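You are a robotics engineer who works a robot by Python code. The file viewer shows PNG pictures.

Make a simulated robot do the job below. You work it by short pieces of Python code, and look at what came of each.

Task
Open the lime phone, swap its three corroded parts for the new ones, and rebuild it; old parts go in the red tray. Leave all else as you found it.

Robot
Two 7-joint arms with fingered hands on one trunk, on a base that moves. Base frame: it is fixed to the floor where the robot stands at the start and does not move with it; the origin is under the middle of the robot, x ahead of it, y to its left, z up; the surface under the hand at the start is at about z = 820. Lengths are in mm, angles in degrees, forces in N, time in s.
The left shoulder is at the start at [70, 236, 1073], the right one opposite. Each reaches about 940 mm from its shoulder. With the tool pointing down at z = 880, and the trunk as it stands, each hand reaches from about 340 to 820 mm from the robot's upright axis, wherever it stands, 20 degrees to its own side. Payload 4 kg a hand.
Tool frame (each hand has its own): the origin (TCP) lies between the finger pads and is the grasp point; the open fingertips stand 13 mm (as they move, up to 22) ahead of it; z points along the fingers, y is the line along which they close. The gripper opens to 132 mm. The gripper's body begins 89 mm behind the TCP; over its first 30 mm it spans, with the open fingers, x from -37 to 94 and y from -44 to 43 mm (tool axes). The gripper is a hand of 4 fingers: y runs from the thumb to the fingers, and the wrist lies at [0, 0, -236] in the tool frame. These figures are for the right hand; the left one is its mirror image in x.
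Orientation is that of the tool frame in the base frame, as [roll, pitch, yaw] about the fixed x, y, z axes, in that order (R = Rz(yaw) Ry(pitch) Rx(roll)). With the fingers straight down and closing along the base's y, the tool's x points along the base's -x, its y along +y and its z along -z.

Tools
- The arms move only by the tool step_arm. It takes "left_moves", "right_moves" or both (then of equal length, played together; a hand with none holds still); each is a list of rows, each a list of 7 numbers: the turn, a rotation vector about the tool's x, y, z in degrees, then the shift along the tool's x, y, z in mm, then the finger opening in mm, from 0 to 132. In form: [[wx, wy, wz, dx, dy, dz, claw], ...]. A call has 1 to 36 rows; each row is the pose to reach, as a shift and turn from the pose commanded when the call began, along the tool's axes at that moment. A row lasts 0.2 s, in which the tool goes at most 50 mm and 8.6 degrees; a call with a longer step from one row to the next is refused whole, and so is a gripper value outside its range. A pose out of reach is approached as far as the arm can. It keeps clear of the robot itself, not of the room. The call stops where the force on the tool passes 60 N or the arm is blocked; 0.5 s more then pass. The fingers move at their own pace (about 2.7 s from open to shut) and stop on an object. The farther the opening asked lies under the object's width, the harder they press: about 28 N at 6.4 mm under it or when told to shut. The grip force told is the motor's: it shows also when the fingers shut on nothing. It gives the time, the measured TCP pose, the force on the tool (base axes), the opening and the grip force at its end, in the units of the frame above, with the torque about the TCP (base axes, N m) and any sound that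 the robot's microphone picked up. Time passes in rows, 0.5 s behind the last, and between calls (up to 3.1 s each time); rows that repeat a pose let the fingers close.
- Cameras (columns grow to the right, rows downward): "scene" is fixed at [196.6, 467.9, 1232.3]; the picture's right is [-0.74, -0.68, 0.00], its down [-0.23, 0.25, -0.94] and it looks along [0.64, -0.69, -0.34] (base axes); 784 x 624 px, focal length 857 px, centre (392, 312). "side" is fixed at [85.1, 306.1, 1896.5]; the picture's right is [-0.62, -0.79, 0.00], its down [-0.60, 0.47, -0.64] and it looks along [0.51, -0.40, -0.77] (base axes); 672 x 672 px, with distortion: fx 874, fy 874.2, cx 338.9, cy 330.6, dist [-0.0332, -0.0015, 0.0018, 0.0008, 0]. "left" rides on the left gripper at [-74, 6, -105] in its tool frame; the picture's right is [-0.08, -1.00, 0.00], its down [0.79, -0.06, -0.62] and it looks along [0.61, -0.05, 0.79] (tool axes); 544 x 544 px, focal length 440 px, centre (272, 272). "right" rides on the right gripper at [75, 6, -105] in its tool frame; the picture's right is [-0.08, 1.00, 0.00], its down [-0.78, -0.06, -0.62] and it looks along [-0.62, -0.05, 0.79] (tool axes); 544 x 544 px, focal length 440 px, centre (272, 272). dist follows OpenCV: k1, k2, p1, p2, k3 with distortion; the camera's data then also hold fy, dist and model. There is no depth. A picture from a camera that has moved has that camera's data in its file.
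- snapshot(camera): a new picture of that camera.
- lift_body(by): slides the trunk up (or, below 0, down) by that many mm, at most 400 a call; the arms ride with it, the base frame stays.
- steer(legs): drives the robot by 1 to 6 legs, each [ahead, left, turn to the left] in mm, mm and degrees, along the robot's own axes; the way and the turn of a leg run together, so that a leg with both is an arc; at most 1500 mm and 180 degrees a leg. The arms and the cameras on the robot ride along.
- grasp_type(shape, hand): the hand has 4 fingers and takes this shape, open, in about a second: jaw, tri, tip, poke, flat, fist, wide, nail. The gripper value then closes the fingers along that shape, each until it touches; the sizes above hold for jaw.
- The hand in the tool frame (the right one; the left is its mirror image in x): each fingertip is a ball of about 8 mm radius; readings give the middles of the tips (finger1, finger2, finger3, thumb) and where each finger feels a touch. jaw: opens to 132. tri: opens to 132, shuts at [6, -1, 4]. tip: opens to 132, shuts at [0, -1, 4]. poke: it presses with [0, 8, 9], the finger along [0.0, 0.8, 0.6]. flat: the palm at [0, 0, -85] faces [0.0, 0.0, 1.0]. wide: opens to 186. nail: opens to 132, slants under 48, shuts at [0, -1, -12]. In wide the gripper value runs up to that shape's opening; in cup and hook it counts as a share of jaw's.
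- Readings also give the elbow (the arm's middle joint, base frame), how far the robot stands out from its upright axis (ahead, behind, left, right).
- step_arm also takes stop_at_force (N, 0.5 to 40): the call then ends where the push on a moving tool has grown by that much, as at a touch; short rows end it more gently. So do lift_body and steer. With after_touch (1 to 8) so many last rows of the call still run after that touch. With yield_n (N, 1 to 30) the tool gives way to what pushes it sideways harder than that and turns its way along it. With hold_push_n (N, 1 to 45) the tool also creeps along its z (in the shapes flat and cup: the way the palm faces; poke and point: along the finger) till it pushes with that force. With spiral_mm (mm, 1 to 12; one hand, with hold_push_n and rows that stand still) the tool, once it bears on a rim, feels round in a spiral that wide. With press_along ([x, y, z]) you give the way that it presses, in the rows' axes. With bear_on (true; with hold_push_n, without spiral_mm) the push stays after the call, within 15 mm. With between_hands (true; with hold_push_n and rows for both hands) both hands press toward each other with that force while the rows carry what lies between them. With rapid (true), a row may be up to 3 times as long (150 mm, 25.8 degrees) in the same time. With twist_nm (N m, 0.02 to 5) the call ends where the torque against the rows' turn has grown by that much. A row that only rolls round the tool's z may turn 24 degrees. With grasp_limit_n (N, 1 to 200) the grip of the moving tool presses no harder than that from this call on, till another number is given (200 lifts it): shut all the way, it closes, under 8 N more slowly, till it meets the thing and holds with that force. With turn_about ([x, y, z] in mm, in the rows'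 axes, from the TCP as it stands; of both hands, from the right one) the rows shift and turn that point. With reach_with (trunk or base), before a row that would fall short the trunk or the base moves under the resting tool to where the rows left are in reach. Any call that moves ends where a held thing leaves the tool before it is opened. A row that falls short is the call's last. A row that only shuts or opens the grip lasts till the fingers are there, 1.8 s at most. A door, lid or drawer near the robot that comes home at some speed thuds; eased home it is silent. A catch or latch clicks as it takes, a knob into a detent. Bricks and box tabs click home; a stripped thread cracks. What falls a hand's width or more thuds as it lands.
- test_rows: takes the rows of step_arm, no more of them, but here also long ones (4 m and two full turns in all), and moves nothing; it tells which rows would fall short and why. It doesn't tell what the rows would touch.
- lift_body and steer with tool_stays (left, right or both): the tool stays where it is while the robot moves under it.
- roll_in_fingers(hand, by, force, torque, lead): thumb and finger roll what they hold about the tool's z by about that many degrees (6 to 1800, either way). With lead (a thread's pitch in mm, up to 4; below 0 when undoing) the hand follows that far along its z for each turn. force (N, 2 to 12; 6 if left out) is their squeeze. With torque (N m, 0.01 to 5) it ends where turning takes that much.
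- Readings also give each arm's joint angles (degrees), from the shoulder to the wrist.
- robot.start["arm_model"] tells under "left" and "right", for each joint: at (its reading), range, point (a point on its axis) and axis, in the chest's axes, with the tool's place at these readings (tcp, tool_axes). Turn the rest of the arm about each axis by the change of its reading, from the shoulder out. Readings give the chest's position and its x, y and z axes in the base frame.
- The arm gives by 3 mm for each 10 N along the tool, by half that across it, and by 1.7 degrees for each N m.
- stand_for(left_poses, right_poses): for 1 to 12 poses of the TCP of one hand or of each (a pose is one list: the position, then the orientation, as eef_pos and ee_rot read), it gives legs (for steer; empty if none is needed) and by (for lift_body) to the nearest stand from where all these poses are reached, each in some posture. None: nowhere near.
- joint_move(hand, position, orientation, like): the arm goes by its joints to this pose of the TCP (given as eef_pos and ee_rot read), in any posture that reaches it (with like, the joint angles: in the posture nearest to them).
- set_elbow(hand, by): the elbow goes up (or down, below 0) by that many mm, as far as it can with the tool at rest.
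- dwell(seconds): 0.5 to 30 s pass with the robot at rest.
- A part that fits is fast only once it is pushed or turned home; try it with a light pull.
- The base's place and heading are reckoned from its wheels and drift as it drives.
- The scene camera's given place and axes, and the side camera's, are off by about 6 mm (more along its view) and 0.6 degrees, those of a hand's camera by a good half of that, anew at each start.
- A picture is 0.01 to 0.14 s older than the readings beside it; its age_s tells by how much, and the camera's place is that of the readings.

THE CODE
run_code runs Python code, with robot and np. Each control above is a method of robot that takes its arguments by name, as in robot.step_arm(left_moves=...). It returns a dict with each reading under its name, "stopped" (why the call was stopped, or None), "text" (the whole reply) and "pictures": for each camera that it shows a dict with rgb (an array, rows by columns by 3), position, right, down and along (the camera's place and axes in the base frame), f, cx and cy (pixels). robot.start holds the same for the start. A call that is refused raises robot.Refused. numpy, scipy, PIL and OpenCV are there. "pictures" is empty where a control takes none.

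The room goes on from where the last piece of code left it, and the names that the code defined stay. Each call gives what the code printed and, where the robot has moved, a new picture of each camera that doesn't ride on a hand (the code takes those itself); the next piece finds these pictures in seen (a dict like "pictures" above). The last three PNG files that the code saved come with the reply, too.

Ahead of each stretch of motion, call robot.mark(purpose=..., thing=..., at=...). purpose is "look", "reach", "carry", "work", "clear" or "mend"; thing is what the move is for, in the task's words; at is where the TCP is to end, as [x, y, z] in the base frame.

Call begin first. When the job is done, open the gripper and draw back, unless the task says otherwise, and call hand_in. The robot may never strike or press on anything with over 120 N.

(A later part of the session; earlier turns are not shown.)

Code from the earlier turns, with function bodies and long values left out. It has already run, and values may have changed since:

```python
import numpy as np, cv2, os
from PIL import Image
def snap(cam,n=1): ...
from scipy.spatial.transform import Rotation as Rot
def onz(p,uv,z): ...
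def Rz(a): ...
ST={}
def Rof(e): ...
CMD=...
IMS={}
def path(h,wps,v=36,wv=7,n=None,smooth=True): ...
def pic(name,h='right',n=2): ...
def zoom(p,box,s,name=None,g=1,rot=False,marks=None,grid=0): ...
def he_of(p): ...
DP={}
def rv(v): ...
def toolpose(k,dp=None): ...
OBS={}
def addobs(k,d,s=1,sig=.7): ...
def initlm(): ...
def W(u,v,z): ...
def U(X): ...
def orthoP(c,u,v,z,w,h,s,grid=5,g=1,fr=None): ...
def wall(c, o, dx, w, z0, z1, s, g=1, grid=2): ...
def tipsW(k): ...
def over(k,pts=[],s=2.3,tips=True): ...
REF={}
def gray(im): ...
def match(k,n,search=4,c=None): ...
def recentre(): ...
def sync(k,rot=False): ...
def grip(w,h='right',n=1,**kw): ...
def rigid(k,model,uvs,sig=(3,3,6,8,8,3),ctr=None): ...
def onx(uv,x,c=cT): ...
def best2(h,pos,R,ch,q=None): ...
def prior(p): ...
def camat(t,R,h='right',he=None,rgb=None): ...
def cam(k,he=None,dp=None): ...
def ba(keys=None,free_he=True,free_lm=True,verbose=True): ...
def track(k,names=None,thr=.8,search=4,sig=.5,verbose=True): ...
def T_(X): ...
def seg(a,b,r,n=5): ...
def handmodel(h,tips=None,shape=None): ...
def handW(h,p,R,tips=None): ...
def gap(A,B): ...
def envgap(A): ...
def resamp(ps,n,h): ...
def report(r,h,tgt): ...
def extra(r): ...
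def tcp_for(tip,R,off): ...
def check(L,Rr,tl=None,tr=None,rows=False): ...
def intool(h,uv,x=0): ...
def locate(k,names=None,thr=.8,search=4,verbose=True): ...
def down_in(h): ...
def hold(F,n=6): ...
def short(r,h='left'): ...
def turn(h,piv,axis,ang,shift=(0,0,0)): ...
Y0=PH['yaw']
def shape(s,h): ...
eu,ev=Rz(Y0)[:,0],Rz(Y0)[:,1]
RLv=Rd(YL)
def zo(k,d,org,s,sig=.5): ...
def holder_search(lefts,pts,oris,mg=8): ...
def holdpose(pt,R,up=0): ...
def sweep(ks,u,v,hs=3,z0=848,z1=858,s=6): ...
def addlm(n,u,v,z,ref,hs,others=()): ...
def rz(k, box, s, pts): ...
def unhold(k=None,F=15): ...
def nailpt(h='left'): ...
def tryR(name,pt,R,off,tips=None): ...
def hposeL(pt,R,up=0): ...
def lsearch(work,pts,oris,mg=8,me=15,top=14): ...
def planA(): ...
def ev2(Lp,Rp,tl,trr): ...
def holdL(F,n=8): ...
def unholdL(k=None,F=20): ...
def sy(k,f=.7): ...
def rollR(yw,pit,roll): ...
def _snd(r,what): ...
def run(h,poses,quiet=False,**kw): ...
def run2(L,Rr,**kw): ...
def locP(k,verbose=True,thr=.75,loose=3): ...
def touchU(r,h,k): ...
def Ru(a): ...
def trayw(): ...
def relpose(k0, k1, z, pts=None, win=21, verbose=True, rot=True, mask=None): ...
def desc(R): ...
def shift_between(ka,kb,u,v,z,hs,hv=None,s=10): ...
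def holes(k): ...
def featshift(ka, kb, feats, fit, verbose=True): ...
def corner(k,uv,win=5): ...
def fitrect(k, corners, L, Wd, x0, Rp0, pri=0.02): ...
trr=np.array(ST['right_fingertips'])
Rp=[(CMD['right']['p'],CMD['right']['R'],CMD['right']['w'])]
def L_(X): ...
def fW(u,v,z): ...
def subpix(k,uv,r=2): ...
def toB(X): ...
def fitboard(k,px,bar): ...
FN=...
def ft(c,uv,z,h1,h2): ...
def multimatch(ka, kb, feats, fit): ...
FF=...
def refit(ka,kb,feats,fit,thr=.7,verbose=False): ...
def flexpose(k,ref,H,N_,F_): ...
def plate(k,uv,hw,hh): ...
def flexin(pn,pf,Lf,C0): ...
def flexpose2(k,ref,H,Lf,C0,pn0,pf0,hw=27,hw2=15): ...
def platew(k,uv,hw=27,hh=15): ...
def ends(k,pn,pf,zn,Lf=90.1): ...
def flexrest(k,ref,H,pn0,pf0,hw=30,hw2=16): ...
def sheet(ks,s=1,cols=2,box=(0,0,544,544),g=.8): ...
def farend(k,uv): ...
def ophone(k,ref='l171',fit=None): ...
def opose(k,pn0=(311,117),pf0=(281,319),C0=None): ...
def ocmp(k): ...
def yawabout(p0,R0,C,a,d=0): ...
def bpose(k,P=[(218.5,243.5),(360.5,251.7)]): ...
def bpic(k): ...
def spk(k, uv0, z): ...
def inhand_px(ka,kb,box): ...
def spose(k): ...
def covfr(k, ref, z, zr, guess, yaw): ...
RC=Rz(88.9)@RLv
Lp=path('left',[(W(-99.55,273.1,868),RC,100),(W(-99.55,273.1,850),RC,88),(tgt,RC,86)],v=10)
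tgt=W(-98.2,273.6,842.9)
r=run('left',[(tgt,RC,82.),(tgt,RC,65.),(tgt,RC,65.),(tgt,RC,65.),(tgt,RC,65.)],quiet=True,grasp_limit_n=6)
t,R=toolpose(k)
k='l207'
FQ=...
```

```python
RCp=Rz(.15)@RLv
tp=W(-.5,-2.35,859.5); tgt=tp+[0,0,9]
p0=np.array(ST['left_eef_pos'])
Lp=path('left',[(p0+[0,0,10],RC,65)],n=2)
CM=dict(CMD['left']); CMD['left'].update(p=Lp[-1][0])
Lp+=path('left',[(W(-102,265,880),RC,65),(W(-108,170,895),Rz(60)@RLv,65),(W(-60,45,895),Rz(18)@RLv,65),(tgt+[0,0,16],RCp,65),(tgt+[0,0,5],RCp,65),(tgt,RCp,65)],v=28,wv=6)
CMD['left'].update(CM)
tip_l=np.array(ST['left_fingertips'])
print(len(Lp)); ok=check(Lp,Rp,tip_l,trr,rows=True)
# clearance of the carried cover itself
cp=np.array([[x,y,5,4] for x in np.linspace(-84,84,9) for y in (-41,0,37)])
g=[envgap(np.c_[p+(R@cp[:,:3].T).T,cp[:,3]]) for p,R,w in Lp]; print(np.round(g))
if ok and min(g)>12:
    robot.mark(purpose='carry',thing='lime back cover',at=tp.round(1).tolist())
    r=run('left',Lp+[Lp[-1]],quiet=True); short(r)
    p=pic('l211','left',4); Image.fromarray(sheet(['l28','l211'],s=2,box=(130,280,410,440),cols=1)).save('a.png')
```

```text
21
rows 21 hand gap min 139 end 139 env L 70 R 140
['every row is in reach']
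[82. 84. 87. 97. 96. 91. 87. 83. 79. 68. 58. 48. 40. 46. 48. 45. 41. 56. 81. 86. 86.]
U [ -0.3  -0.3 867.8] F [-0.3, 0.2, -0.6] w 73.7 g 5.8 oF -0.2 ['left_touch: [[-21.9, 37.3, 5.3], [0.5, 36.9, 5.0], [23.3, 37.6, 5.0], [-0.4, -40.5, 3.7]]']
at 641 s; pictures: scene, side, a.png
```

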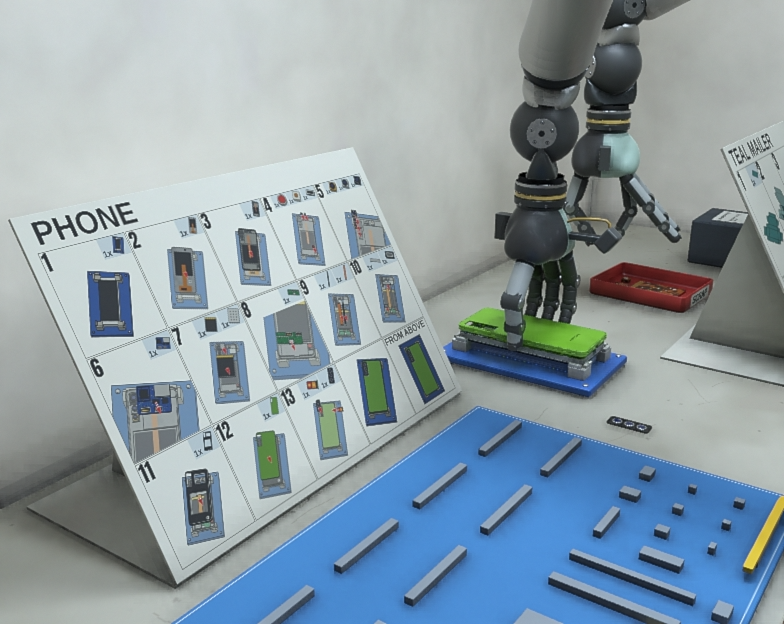

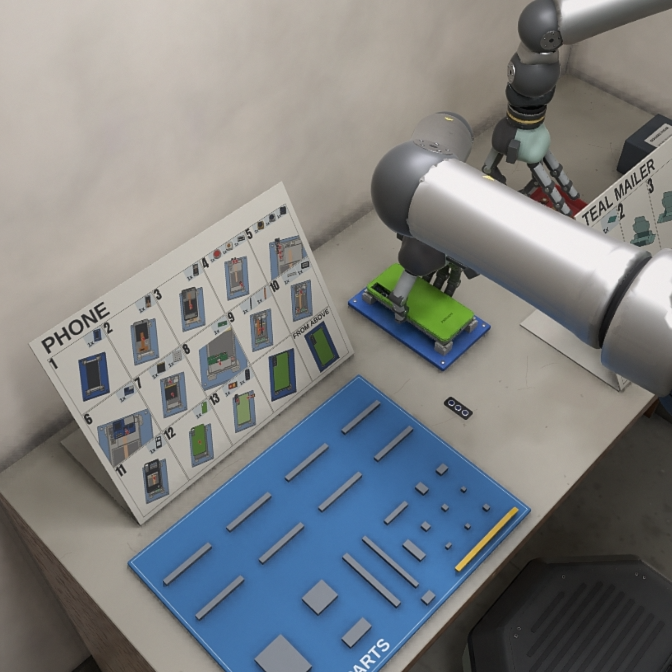

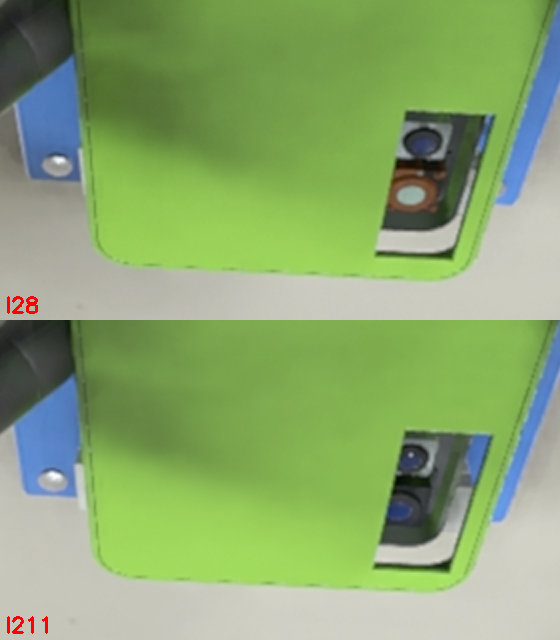

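```python
k='l211'
def covpose(k):
    # 6-D pose of the cover in the tool frame is taken from its window corners, text and edges
    locate(k,thr=.7); t,R=toolpose(k)
    for dz in (1.5,2,2.5): covfr(k,'l25',t[2]-dz,858.7,(0,1),0.)
covpose(k)
Image.fromarray(np.vstack([np.hstack([orthoP(cam(kk),62,28,855.4,30,44,10,grid=2,g=.6) for kk in ('l199','l33',k)]),np.hstack([orthoP(cam(kk),85,-46,833,30,44,10,grid=2,g=.8) for kk in ('l199','l33',k)])])).save('a.png')
sc=snap('scene',4)[0]; sd=snap('side',4)[0]
Image.fromarray(np.vstack([zoom(sc,(440,295,630,400),5),zoom(sd,(330,255,520,375),5)])).save('b.png')
Image.fromarray(sheet(['l210',k])).save('c.png')
```

```text
l211 S4(1.2,-0.7)0.78 D3(1.5,-0.6)0.99
l211 [-0.28  0.31 -0.43  0.02  0.06  0.04] n 2 rms px 0.29 []
  tool U [ -0.6  -0.4 868.1] rot err [0.09 0.04 0.3 ]
l211 [-0.64  1.93] 0.42 [('txt', [0.12, 0.25], 0.98), ('win', [-0.38, 0.0], 0.9), ('cR', [0.25, -0.12], 1.0), ('cL', [-0.12, -0.12], 0.99)] [-0.16 -0.18  0.36 -0.01 -0.31  0.09  0.11  0.1 ]
l211 [-0.07  2.  ] 0.45 [('txt', [-0.25, 0.12], 0.98), ('win', [-0.25, 0.12], 0.9), ('cR', [0.5, -0.25], 1.0), ('cL', [0.0, 0.0], 0.99)] [ 0.25 -0.15  0.25 -0.12 -0.49  0.26 -0.01  0.01]
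l211 [0.42 2.12] 0.42 [('txt', [-0.75, 0.12], 0.98), ('win', [-0.25, 0.25], 0.9), ('cR', [0.62, -0.5], 1.0), ('cL', [0.25, 0.12], 0.99)] [ 0.72 -0.1   0.23 -0.25 -0.67  0.48 -0.27 -0.14]
at 641 s; pictures: a.png, b.png, c.png
```

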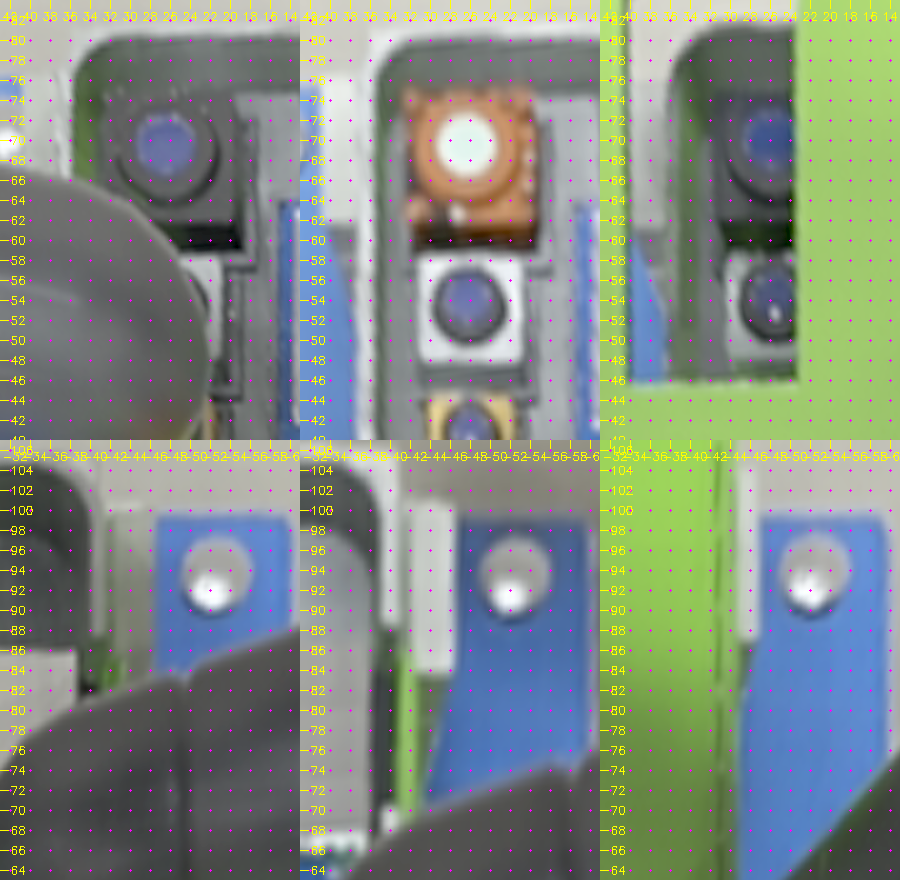

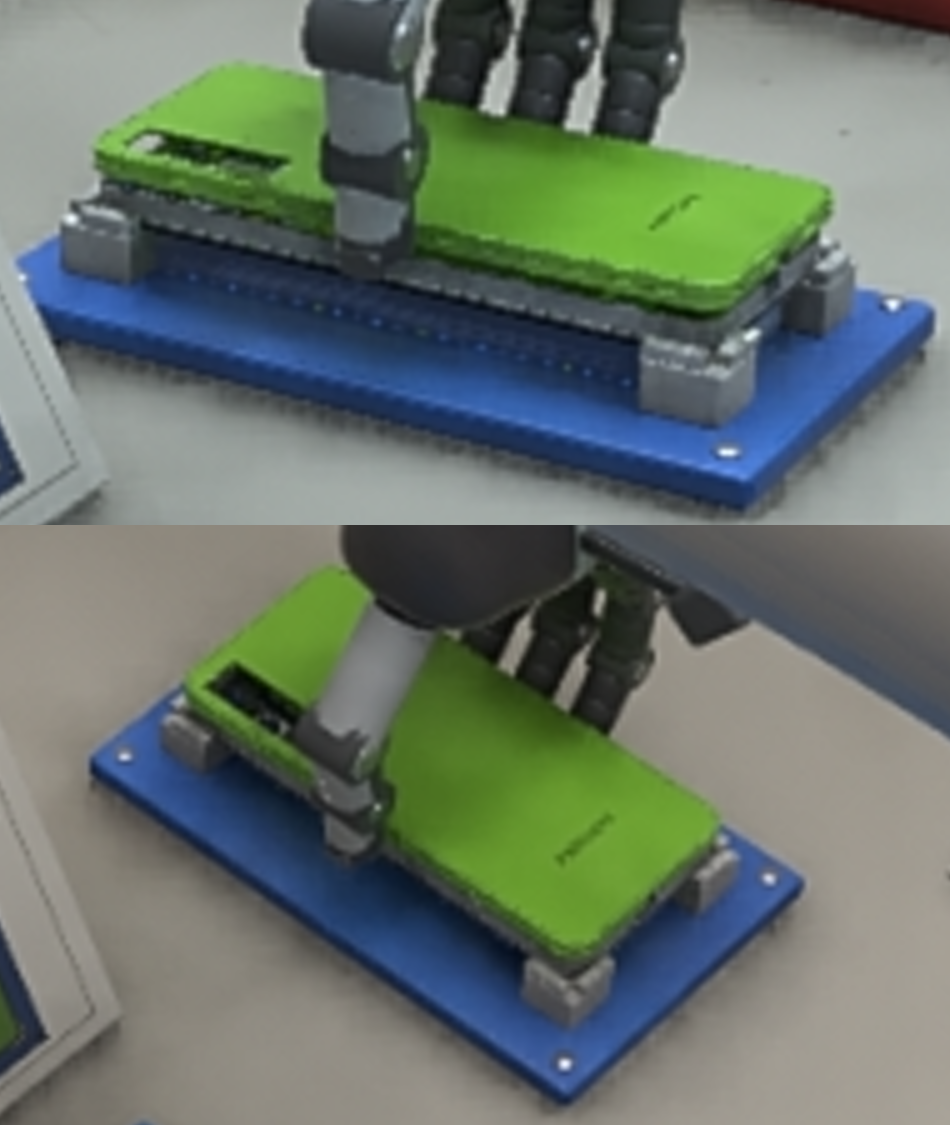

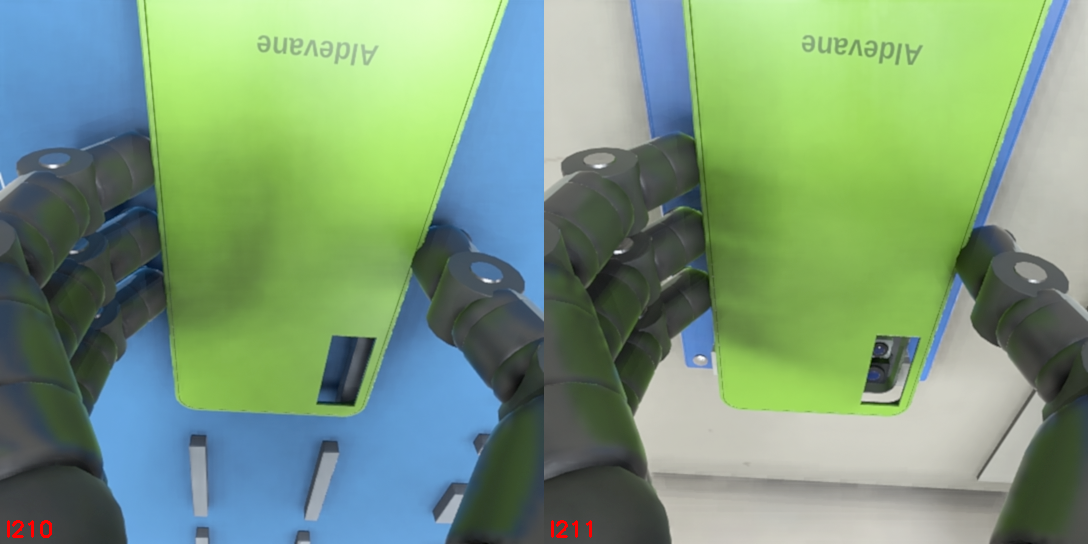

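```python
for k in ['l207','l199']:
    locP(k,thr=.7,verbose=True)
    if k=='l207': multimatch('l138',k,FQ,['n1','n2','cL','cR','vb','fc','fL','c2'])
    track(k,['S1','S2','S3','S4','D1','D2','D3','D4'],.6,4,verbose=True)
    for kk in [kk for kk in OBS if kk[0]==k and kk[1][0] in 'SD']: OBS.pop(kk)
```

```text
l207 FC(-0.3,0.0)0.86 VB(0.5,0.1)0.84 c2(-0.8,0.2)0.77 c3(-0.9,0.2)0.73
l207 [-0.58 -0.64 -0.21  0.17  0.    0.12] n 4 rms px 0.22 []
  tool U [-70.1   14.6  892.35] rot err [0.18 0.17 0.26]
  n1 * [0.69 0.19 0.63]
  n2 * [-0.15  0.21  0.66]
  cL * [0.06 0.02 0.81]
  cR * [ 0.09 -0.06  0.79]
  vb * [-0.22  0.07  0.78]
  fc * [0.26 0.02 0.93]
  fL * [-0.18 -0.09  0.93]
  c2 * [0.03 0.08 0.93]
  S1  [-0.9  -0.73  0.98]
  S3  [-1.   -0.44  0.77]
  pL  [-0.92 -0.28  0.85]
  pR  [-0.62 -0.43  0.83]
l207 tool [-69.5   14.74 892.44] ref [-66.59   1.17 865.2 ] rot [ 2.   -9.65  0.44]
l207 S1(0.4,-0.0)0.89 S2(0.8,-0.1)0.91 S3(0.5,0.6)0.80 D1(1.1,0.1)0.98 D3(1.5,0.6)0.97
l199 FC(0.1,-0.2)0.98
l199 [-0.02  0.62  0.09  0.01 -0.    0.02] n 1 rms px 0.02 []
  tool U [ 31.9   -4.23 864.55] rot err [-0.03  0.15  0.23]
l199 S4(0.0,0.5)0.77 D3(-0.1,0.5)0.91
at 641 s; pictures: none, as the robot has not moved
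```

```python
p0=CMD['left']['p'].copy(); R0=Rz(-.55)@CMD['left']['R']
d=eu*.35-ev*2.0
r=run('left',[(p0+d*.8+[0,0,-.8],R0,65.),(p0+d+[0,0,-2.5],R0,65.),(p0+d+[0,0,-2.5],R0,65.)],quiet=True); short(r)
def cov2(k):
    pic(k,'left',5); locate(k,thr=.7); t,R=toolpose(k); covfr(k,'l25',t[2]-1.75,858.7,(0,0),0.)
    Image.fromarray(np.hstack([orthoP(cam(kk),62,28,855.4,30,44,10,grid=2,g=.6) for kk in ('l25','l33',k)])).save('a.png')
cov2('l212')
```

```text
U [ -0.6  -2.5 863.9] F [0.0, 0.5, -0.6] w 73.7 g 6.2 oF -0.2 ['left_touch: [[-22.7, 37.7, 4.7], [0.0, 36.6, 5.8], [23.5, 37.2, 5.3], [-0.8, -40.6, 3.4]]']
l212 S4(0.3,-0.5)0.77 D3(0.7,-0.4)0.98 c2(-0.2,-0.7)0.88
l212 [-0.08  0.59  0.1   0.01  0.08 -0.04] n 3 rms px 0.27 []
  tool U [ -0.77  -2.7  865.3 ] rot err [0.13 0.2  0.04]
l212 [-0.58 -0.34] -0.42 [('txt', [0.12, 0.12], 0.99), ('win', [0.0, -0.12], 0.9), ('cR', [0.25, 0.0], 1.0), ('cL', [-0.12, -0.12], 0.99)] [-0.07 -0.13  0.07  0.09 -0.2  -0.04  0.2   0.08]
at 641 s; pictures: scene, side, a.png
```

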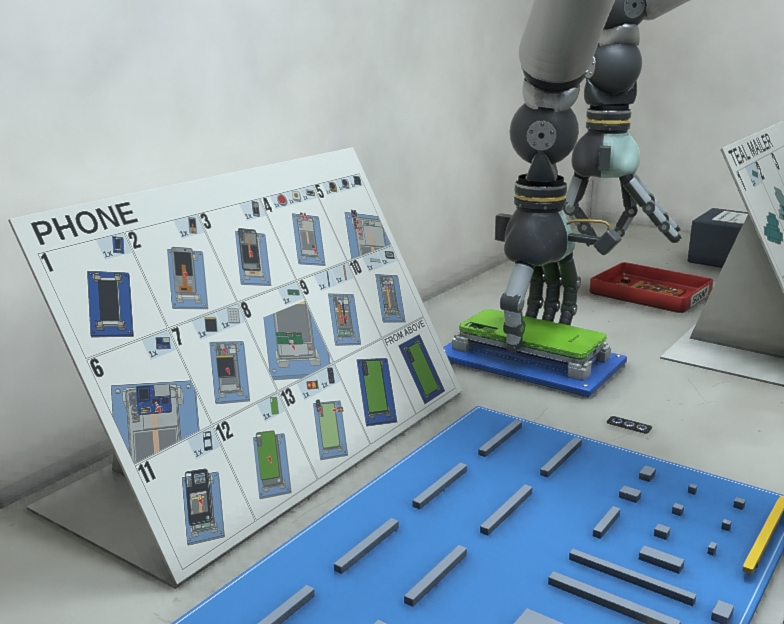

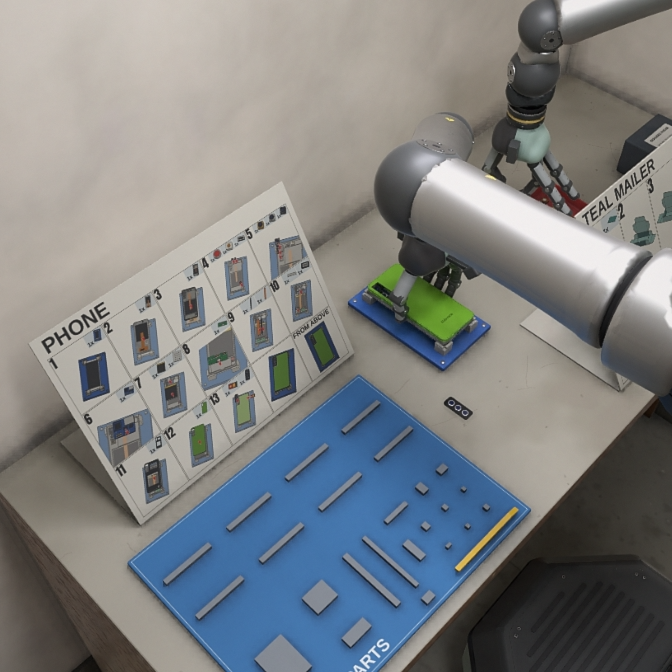

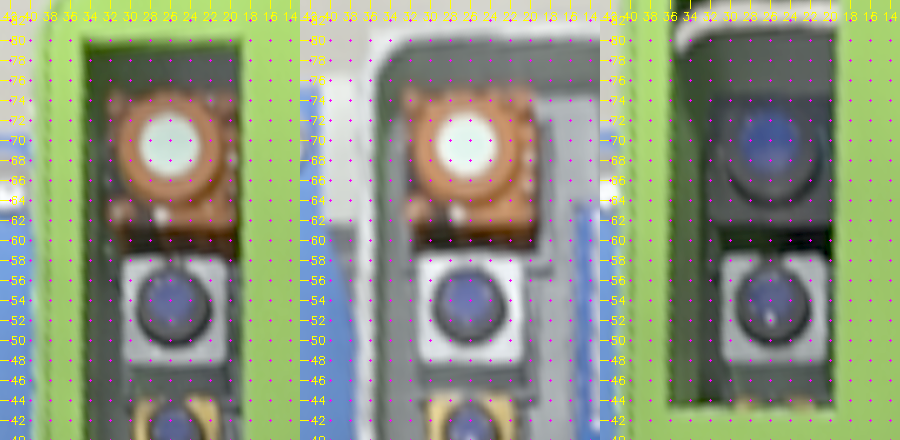

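```python
robot.mark(purpose='work',thing='lime back cover',at=W(-.2,-2.5,859.4).round(1).tolist())
p0=CMD['left']['p'].copy(); R0=Rz(.22)@CMD['left']['R']
d=eu*.55+ev*.1
r=run('left',[(p0+d,R0,65.)]*10,quiet=True,hold_push_n=3.5,press_along=down_in('left')); short(r)
cov2('l213')
```

```text
U [ -0.1  -3.6 859.6] F [-0.3, 0.9, 3.4] w 73.3 g 5.8 oF -0.4 ['left_mean force: [-0.22, 0.41, 1.38]', 'left_touch: [[-23.3, 36.4, 5.6], [0.5, 37.1, 4.7], [22.7, 36.2, 4.2], [-0.2, -41.1, 3.5]]']
l213 S4(0.9,-0.8)0.78 D3(1.1,-0.5)0.98 c2(0.4,-1.0)0.88
l213 [-0.53  0.84 -0.03  0.    0.07 -0.06] n 3 rms px 0.36 []
  tool U [ -0.44  -2.41 859.9 ] rot err [ 0.09  0.09 -0.14]
l213 [0.72 0.17] -0.24 [('txt', [-0.88, 0.0], 0.98), ('win', [0.0, 0.0], 0.94), ('cR', [0.5, -0.38], 1.0), ('cL', [0.38, 0.25], 1.0)] [ 0.87 -0.03  0.   -0.03 -0.5   0.34 -0.38 -0.28]
at 644 s; pictures: scene, side, a.png
```

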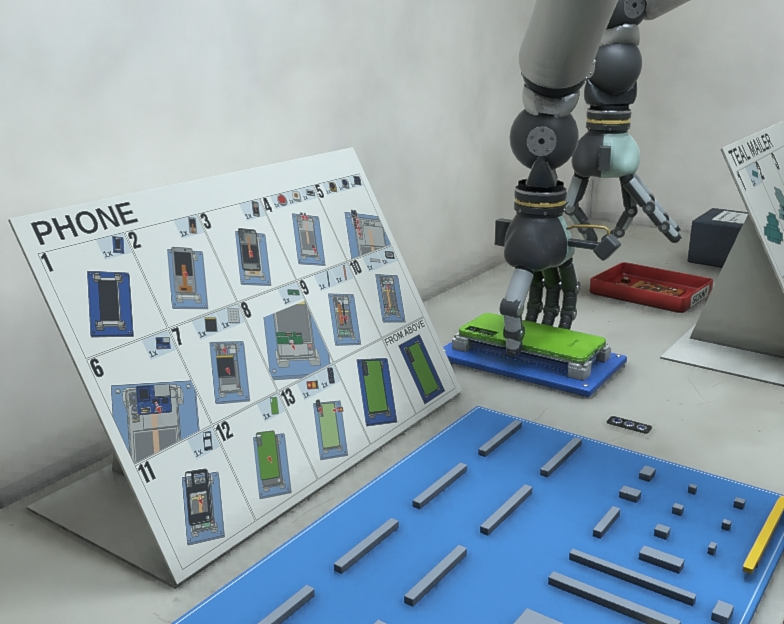

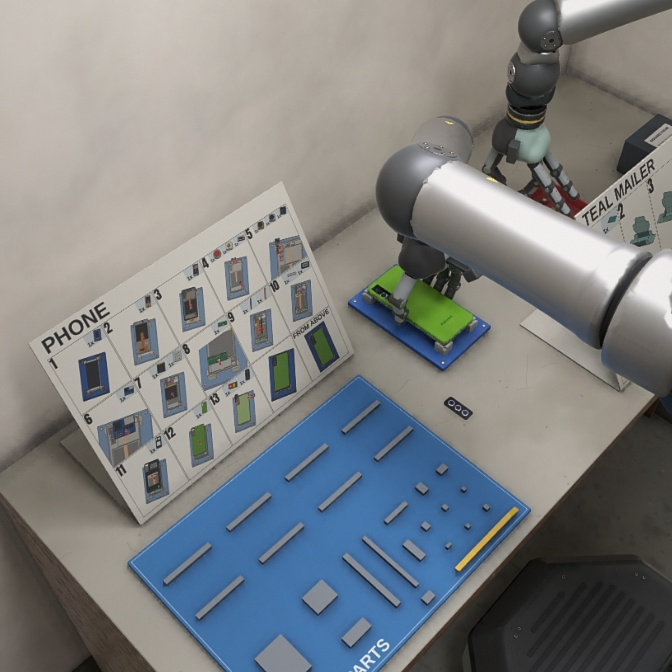

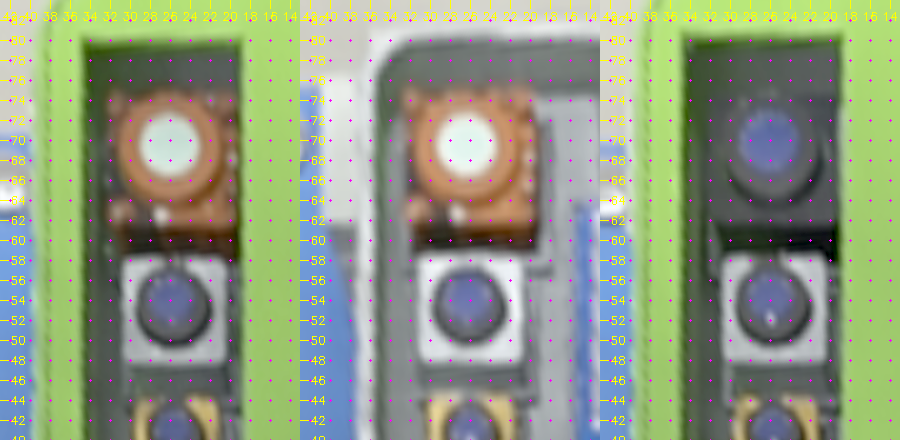

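```python
p0=CMD['left']['p'].copy(); R0=CMD['left']['R'].copy()
r=run('left',[(p0,R0,65.)]*7,quiet=True,hold_push_n=7,press_along=down_in('left')); short(r)
cov2('l214'); t,R=toolpose('l214')
for dz in (0,1): covfr('l214','l25',t[2]-dz,858.7,(0,0),0.)
```

```text
!!!! heard: snap
U [ -0.5  -2.1 856.3] F [-0.5, 1.0, 6.5] w 73.2 g 6.0 oF 0.3 ['left_mean force: [-0.58, 0.95, 4.56]', 'left_touch: [[-22.7, 36.1, 5.5], [0.1, 37.3, 4.8], [23.2, 37.5, 5.4], [-0.5, -41.7, 3.5]]', 'heard: snap']
l214 S4(-1.1,0.6)0.76 D3(-1.8,0.7)0.99 c2(-1.5,-0.5)0.89 c3(-1.1,-0.4)0.82
l214 [ 0.12  0.19  0.94  0.    0.01 -0.12] n 4 rms px 0.38 []
  tool U [ -0.4   -2.21 857.92] rot err [ 0.09  0.04 -0.15]
l214 [1.63 0.8 ] -0.26 [('txt', [-1.62, 0.0], 0.93), ('win', [0.25, 0.25], 0.94), ('cR', [0.75, -0.62], 1.0), ('cL', [0.5, 0.5], 0.99)] [ 1.59  0.02 -0.28 -0.22 -0.78  0.66 -0.53 -0.47]
l214 [-0.27  0.47] -0.22 [('txt', [0.0, 0.0], 0.98), ('win', [0.0, 0.0], 0.94), ('cR', [0.12, 0.12], 1.0), ('cL', [-0.12, 0.0], 0.99)] [ 0.01 -0.05 -0.02  0.05 -0.09 -0.06  0.1   0.07]
l214 [0.82 0.63] -0.23 [('txt', [-0.88, 0.0], 0.97), ('win', [0.12, 0.12], 0.95), ('cR', [0.5, -0.38], 1.0), ('cL', [0.25, 0.25], 0.99)] [ 0.88 -0.02 -0.13 -0.12 -0.49  0.38 -0.26 -0.24]
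at 645 s; pictures: scene, side, a.png
```

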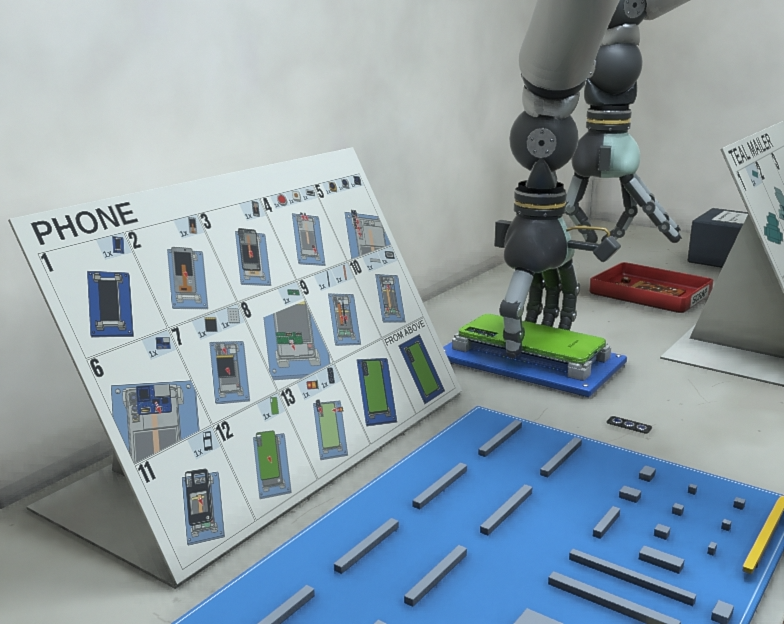

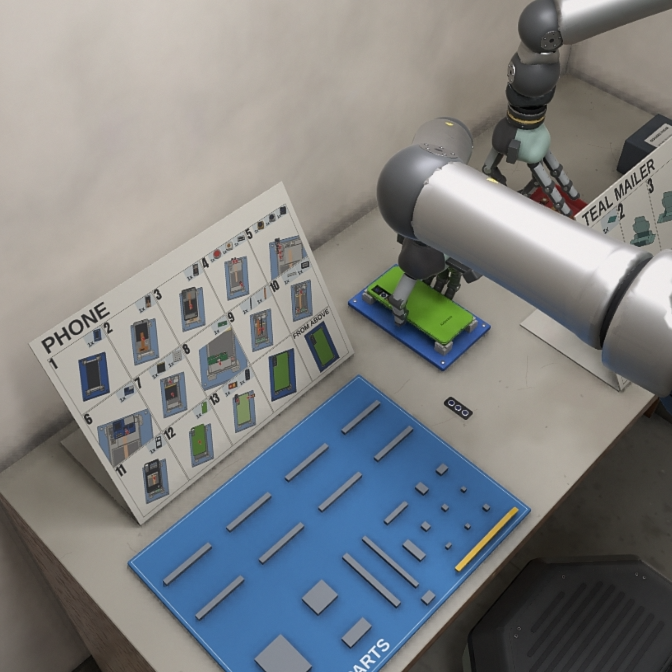

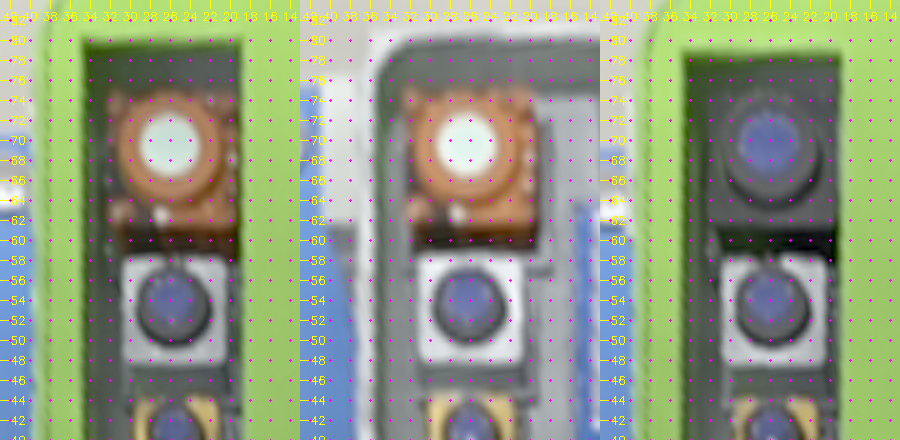

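```python
p0=CMD['left']['p'].copy()+ev*.4; R0=CMD['left']['R'].copy()
robot.mark(purpose='work',thing='lime back cover',at=(p0+[0,0,4]).round(1).tolist())
r=run('left',[(p0+[0,0,2.2],R0,65.),(p0+[0,0,4.2],R0,65.),(p0+[0,0,4.2],R0,65.),(p0+[0,0,4.2],R0,65.)],quiet=True); short(r)
pic('l215','left',5)
print('camera in window',inhand_px('l214','l215',(333,360,358,400)),'window',inhand_px('l214','l215',(320,330,385,350)),'jig screw',inhand_px('l214','l215',(148,365,168,388)))
Image.fromarray(sheet(['l214','l215'],s=3,box=(130,300,410,440),cols=1)).save('a.png')
```

```text
U [ -2.   -2.1 858.9] F [0.7, 0.1, -1.1] w 73.2 g 5.8 oF -0.3 ['left_mean force: [0.28, 0.17, -0.25]', 'left_touch: [[-23.4, 36.8, 5.7], [0.1, 37.2, 4.7], [22.6, 36.7, 5.0], [0.1, -40.1, 3.8]]']
camera in window (array([-0.83, -2.67]), 0.9349512457847595) window (array([-0.83, -2.83]), 0.9259414076805115) jig screw (array([ 0.5 , -1.17]), 0.955146312713623)
at 646 s; pictures: scene, side, a.png
```

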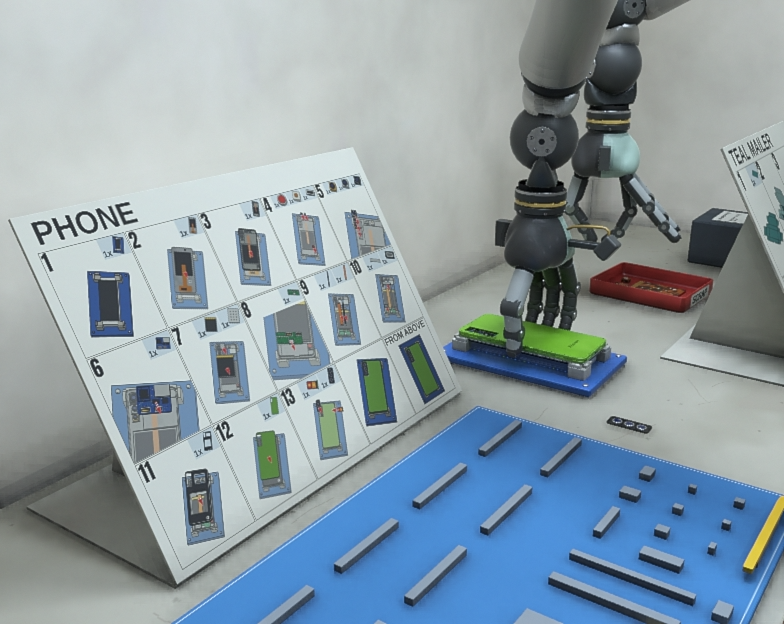

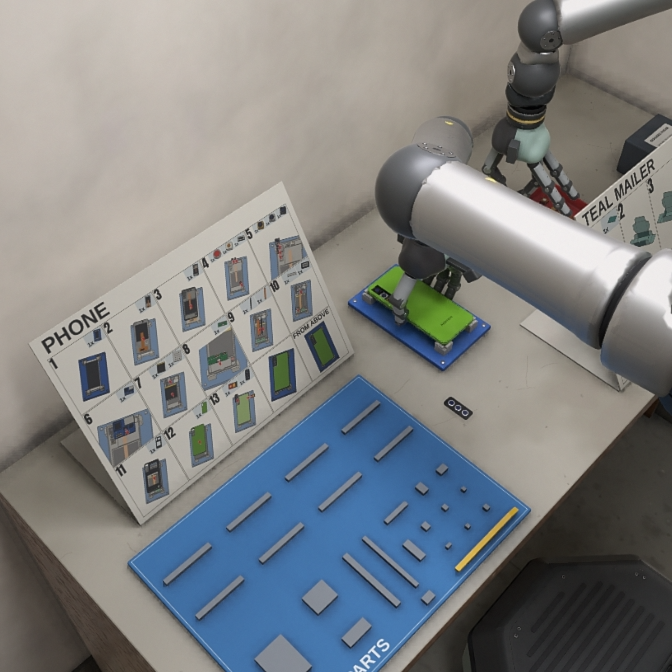

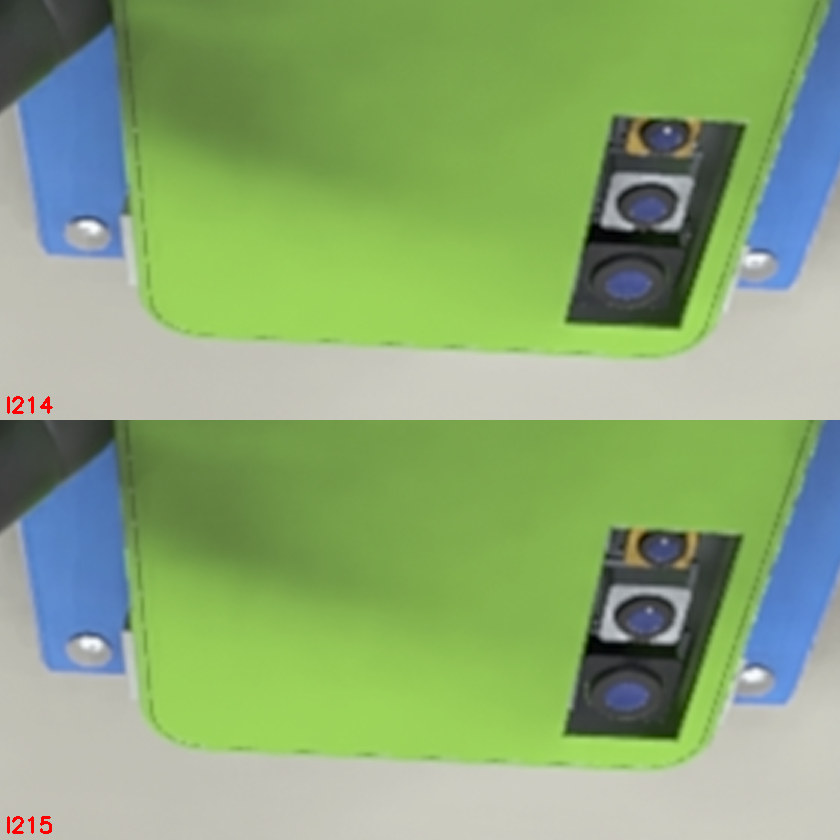

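```python
p0=CMD['left']['p'].copy()+eu*.5; R0=CMD['left']['R'].copy()
r=run('left',[(p0+[0,0,1.8],R0,65.)]*3,quiet=True); short(r)
pic('l216','left',5)
print('camera in window',inhand_px('l215','l216',(333,358,358,398)),'window',inhand_px('l215','l216',(320,328,385,348)),'jig screw',inhand_px('l215','l216',(148,365,168,388)))
```

```text
U [ -0.1  -3.1 859.3] F [0.0, -0.3, -2.1] w 73.6 g 6.2 oF 0.9 ['left_mean force: [-0.22, 0.26, -1.53]', 'left_touch: [[-23.0, 36.9, 4.4], [-0.3, 37.6, 5.2], [23.2, 37.0, 4.7], [-0.5, -40.8, 3.6]]']
camera in window (array([ 0.  , -1.67]), 0.9281951785087585) window (array([ 0. , -1.5]), 0.9589617252349854) jig screw (array([ 0.5 , -2.33]), 0.9626091718673706)
at 647 s; pictures: scene, side
```

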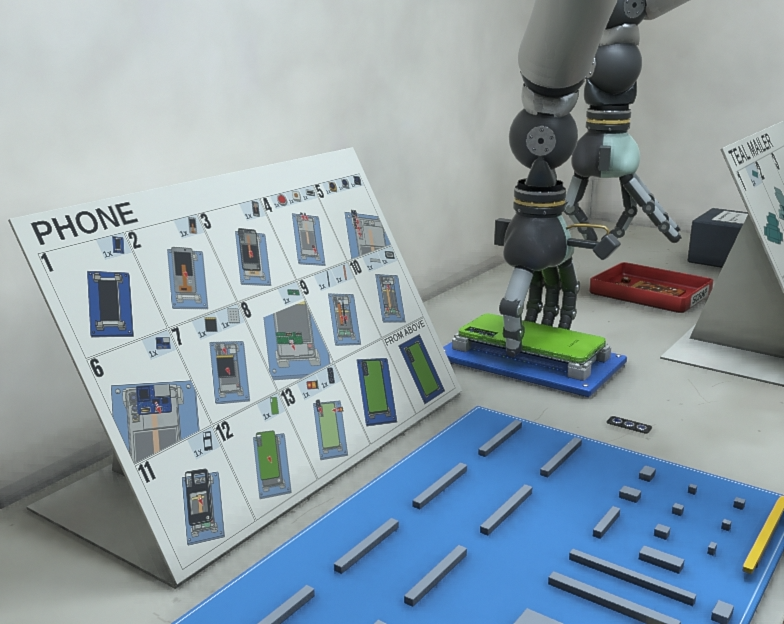

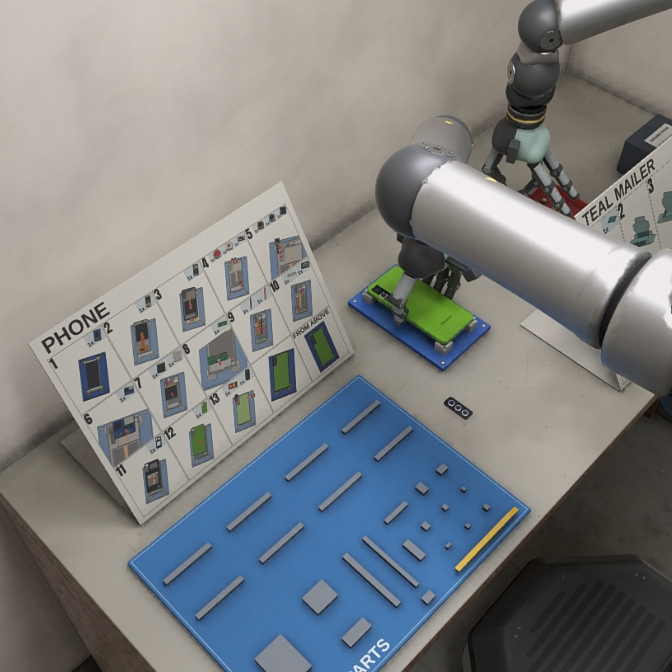

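```python
for k in ['l%d'%i for i in range(0,11)]:
    if k in IMS: print(k,U(toolpose(k)[0]).round(1),U(IMS[k]['meas'][0]).round(1),IMS[k]['tips'].round(1).tolist(),k in DP, Rot.from_matrix(Rz(-Y0)@toolpose(k)[1]).as_euler('xyz',degrees=True).round(1))
Image.fromarray(sheet(['l%d'%i for i in range(0,11) if 'l%d'%i in IMS],s=1.3,box=(160,130,410,370),cols=3)).save('a.png')
```

```text
l0 [-149.8  248.4  960.4] [-149.3  248.8  959.7] [[-23.4, 103.4, -11.9], [0.2, 73.3, 5.8], [23.0, 102.7, -12.0], [-0.7, -76.3, 3.6]] False [-179.9    0.     0. ]
l1 [ 57.6  30.2 901.2] [ 57.9  30.4 900.7] [[-23.4, 97.2, -7.2], [0.0, 23.1, -11.1], [23.1, 96.4, -8.2], [0.6, -23.5, -13.2]] True [-179.9    0.1    0.1]
l2 [ 54.2  25.3 859.3] [ 54.7  25.4 859.4] [[-22.8, 102.3, -12.4], [0.5, 15.8, -11.2], [23.3, 101.7, -11.6], [-0.3, -18.5, -12.7]] True [-179.9    0.1    0. ]
l3 [ 55.7  26.  854.1] [ 55.6  25.2 852.8] [[-22.8, 102.3, -12.4], [0.5, 15.8, -11.2], [23.3, 101.7, -11.6], [-0.3, -18.5, -12.7]] True [-179.9   -0.     0.1]
l4 [ 55.9  25.5 853.8] [ 55.8  25.2 852.7] [[-23.0, 84.0, 1.7], [0.1, 15.4, -10.6], [22.8, 84.0, 1.1], [0.0, -17.3, -12.5]] True [-179.8   -0.     0.2]
l5 [ 55.1  25.9 862.6] [ 55.5  25.9 861.9] [[-23.0, 78.4, 3.8], [0.0, 13.8, -10.7], [21.9, 77.9, 4.0], [-0.2, -15.7, -12.1]] False [-179.8    0.     0.1]
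l6 [ 54.1  63.3 930.1] [ 54.7  63.4 929.3] [[-22.5, 88.8, -0.7], [0.0, 13.8, -10.7], [22.9, 87.6, -0.8], [-0.2, -15.7, -12.1]] True [-179.9    0.     0.1]
l7 [-159.6   96.1  836.1] [-159.4   95.5  835.2] [[-22.5, 88.8, -0.7], [0.0, 13.8, -10.7], [22.9, 87.6, -0.8], [-0.2, -15.7, -12.1]] False [-179.8    0.     0.1]
l8 [-160.9   95.5  824. ] [-161.2   95.6  823.7] [[-23.6, 89.0, -2.4], [0.0, 13.8, -10.7], [23.1, 89.1, -2.8], [-0.2, -15.7, -12.1]] False [179.5  -0.1   0.1]
l9 [-159.5   96.2  817.9] [-157.8   96.1  817.8] [[-23.3, 93.3, -5.3], [-0.1, 14.1, -10.3], [22.8, 93.1, -5.2], [0.1, -15.7, -12.8]] False [175.8   0.    0.1]
l10 [-152.9   96.6  885.5] [-152.3   96.3  885.3] [[-23.0, 102.2, -10.8], [0.6, 23.2, -11.0], [22.6, 102.1, -11.1], [-0.3, -23.4, -13.2]] True [-180.    -0.1    0.2]
at 647 s; pictures: a.png
```

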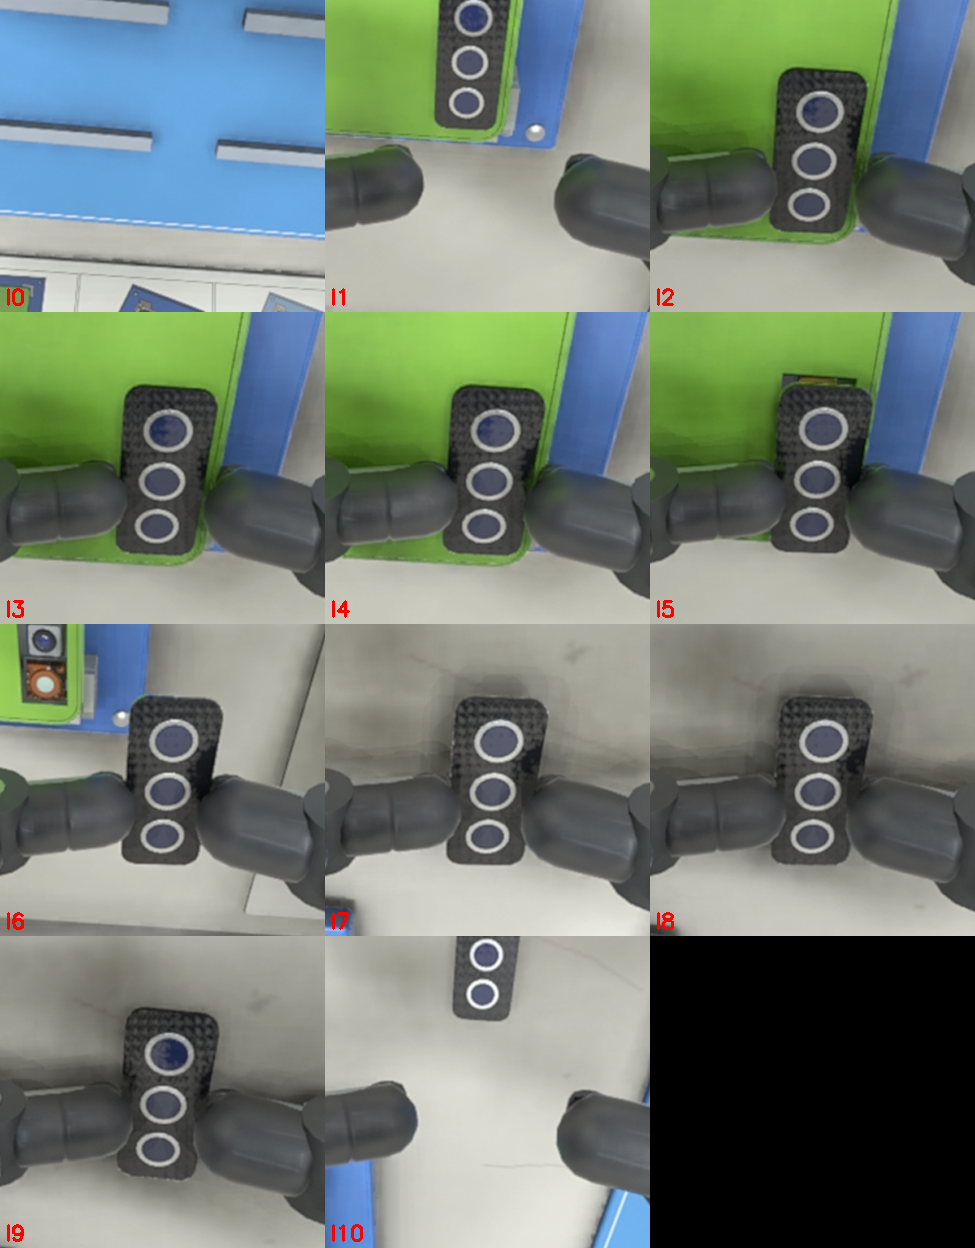

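```python
def rings(k,guess,r=17):
    g=IMS[k]['rgb'].astype(np.float32).min(2); out=[]
    for (x,y) in guess:
        x,y=int(round(x)),int(round(y)); s=6
        w=cv2.resize(g[y-r:y+r+1,x-r-5:x+r+6],None,fx=s,fy=s,interpolation=cv2.INTER_CUBIC)
        th=(np.percentile(w,97)+np.percentile(w,35))/2
        m=(w>th).astype(np.uint8); n,lab,st,_=cv2.connectedComponentsWithStats(m)
        best=None
        for i in range(1,n):
            x0,y0,ww,hh,a=st[i]
            if x0<w.shape[1]/2<x0+ww and y0<w.shape[0]/2<y0+hh and (best is None or a>best[0]): best=(a,i)
        cs,_=cv2.findContours((lab==best[1]).astype(np.uint8),cv2.RETR_EXTERNAL,cv2.CHAIN_APPROX_NONE); e=cv2.fitEllipse(max(cs,key=len))
        out.append([x-r-5+(e[0][0]+.5)/s-.5,y-r+(e[0][1]+.5)/s-.5])
    return np.array(out)
G0={'l1':[(274,144),(271,178),(269,209)],'l2':[(291,216),(286,254),(282,287)],'l3':[(289,221),(285,260),(281,294)],'l4':[(291,221),(286,260),(282,294)],'l5':[(293,220),(288,259),(284,293)],'l8':[(294,220),(289,259),(285,293)],'l9':[(290,221),(285,260),(281,295)]}
RG={}
for k,g in G0.items():
    RG[k]=rings(k,g,18); c=cam(k); t,R=toolpose(k)
    # height from the ring spacing
    print(k,RG[k].round(1).tolist(),U(t).round(1))
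for z in (858,859,860,861):
    print(z,[ [U(onz(cam(k),uv,z))[:2].round(2).tolist() for uv in RG[k]] for k in ('l1','l2','l3')])
Image.fromarray(np.vstack([np.hstack([zoom(IMS[k],(240,175,340,325),4.8,g=.6,grid=10) for k in ('l3','l9')])])).save('a.png')
sc=snap('scene',6)[0]; sd=snap('side',6)[0]
Image.fromarray(np.vstack([zoom(sc,(595,405,665,445),12),zoom(sd,(423,388,493,428),12)])).save('b.png')
```

```text
l1 [[273.9, 143.1], [271.0, 177.6], [268.4, 208.5]] [ 57.6  30.2 901.2]
l2 [[290.4, 215.5], [286.0, 253.4], [282.0, 287.0]] [ 54.2  25.3 859.3]
l3 [[289.0, 220.8], [284.4, 259.8], [280.3, 294.2]] [ 55.7  26.  854.1]
l4 [[290.9, 220.8], [286.1, 259.8], [281.9, 294.2]] [ 55.9  25.5 853.8]
l5 [[293.0, 219.4], [288.1, 258.3], [284.0, 292.9]] [ 55.1  25.9 862.6]
l8 [[293.4, 219.7], [288.5, 258.6], [284.4, 293.0]] [-160.9   95.5  824. ]
l9 [[289.7, 220.4], [285.3, 259.4], [281.2, 293.8]] [-159.5   96.2  817.9]
858 [[[41.96, 25.74], [55.13, 25.73], [68.17, 25.74]], [[42.41, 25.86], [55.54, 25.88], [68.68, 25.87]], [[42.43, 25.88], [55.55, 25.89], [68.72, 25.87]]]
859 [[[41.56, 25.71], [54.64, 25.7], [67.6, 25.71]], [[41.82, 25.77], [54.83, 25.79], [67.85, 25.78]], [[41.83, 25.79], [54.81, 25.8], [67.85, 25.78]]]
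860 [[[41.17, 25.67], [54.15, 25.67], [67.03, 25.67]], [[41.24, 25.68], [54.12, 25.7], [67.01, 25.69]], [[41.22, 25.71], [54.07, 25.71], [66.99, 25.69]]]
861 [[[40.77, 25.64], [53.67, 25.64], [66.45, 25.64]], [[40.65, 25.59], [53.41, 25.61], [66.18, 25.6]], [[40.61, 25.62], [53.34, 25.62], [66.12, 25.6]]]
at 647 s; pictures: a.png, b.png
```

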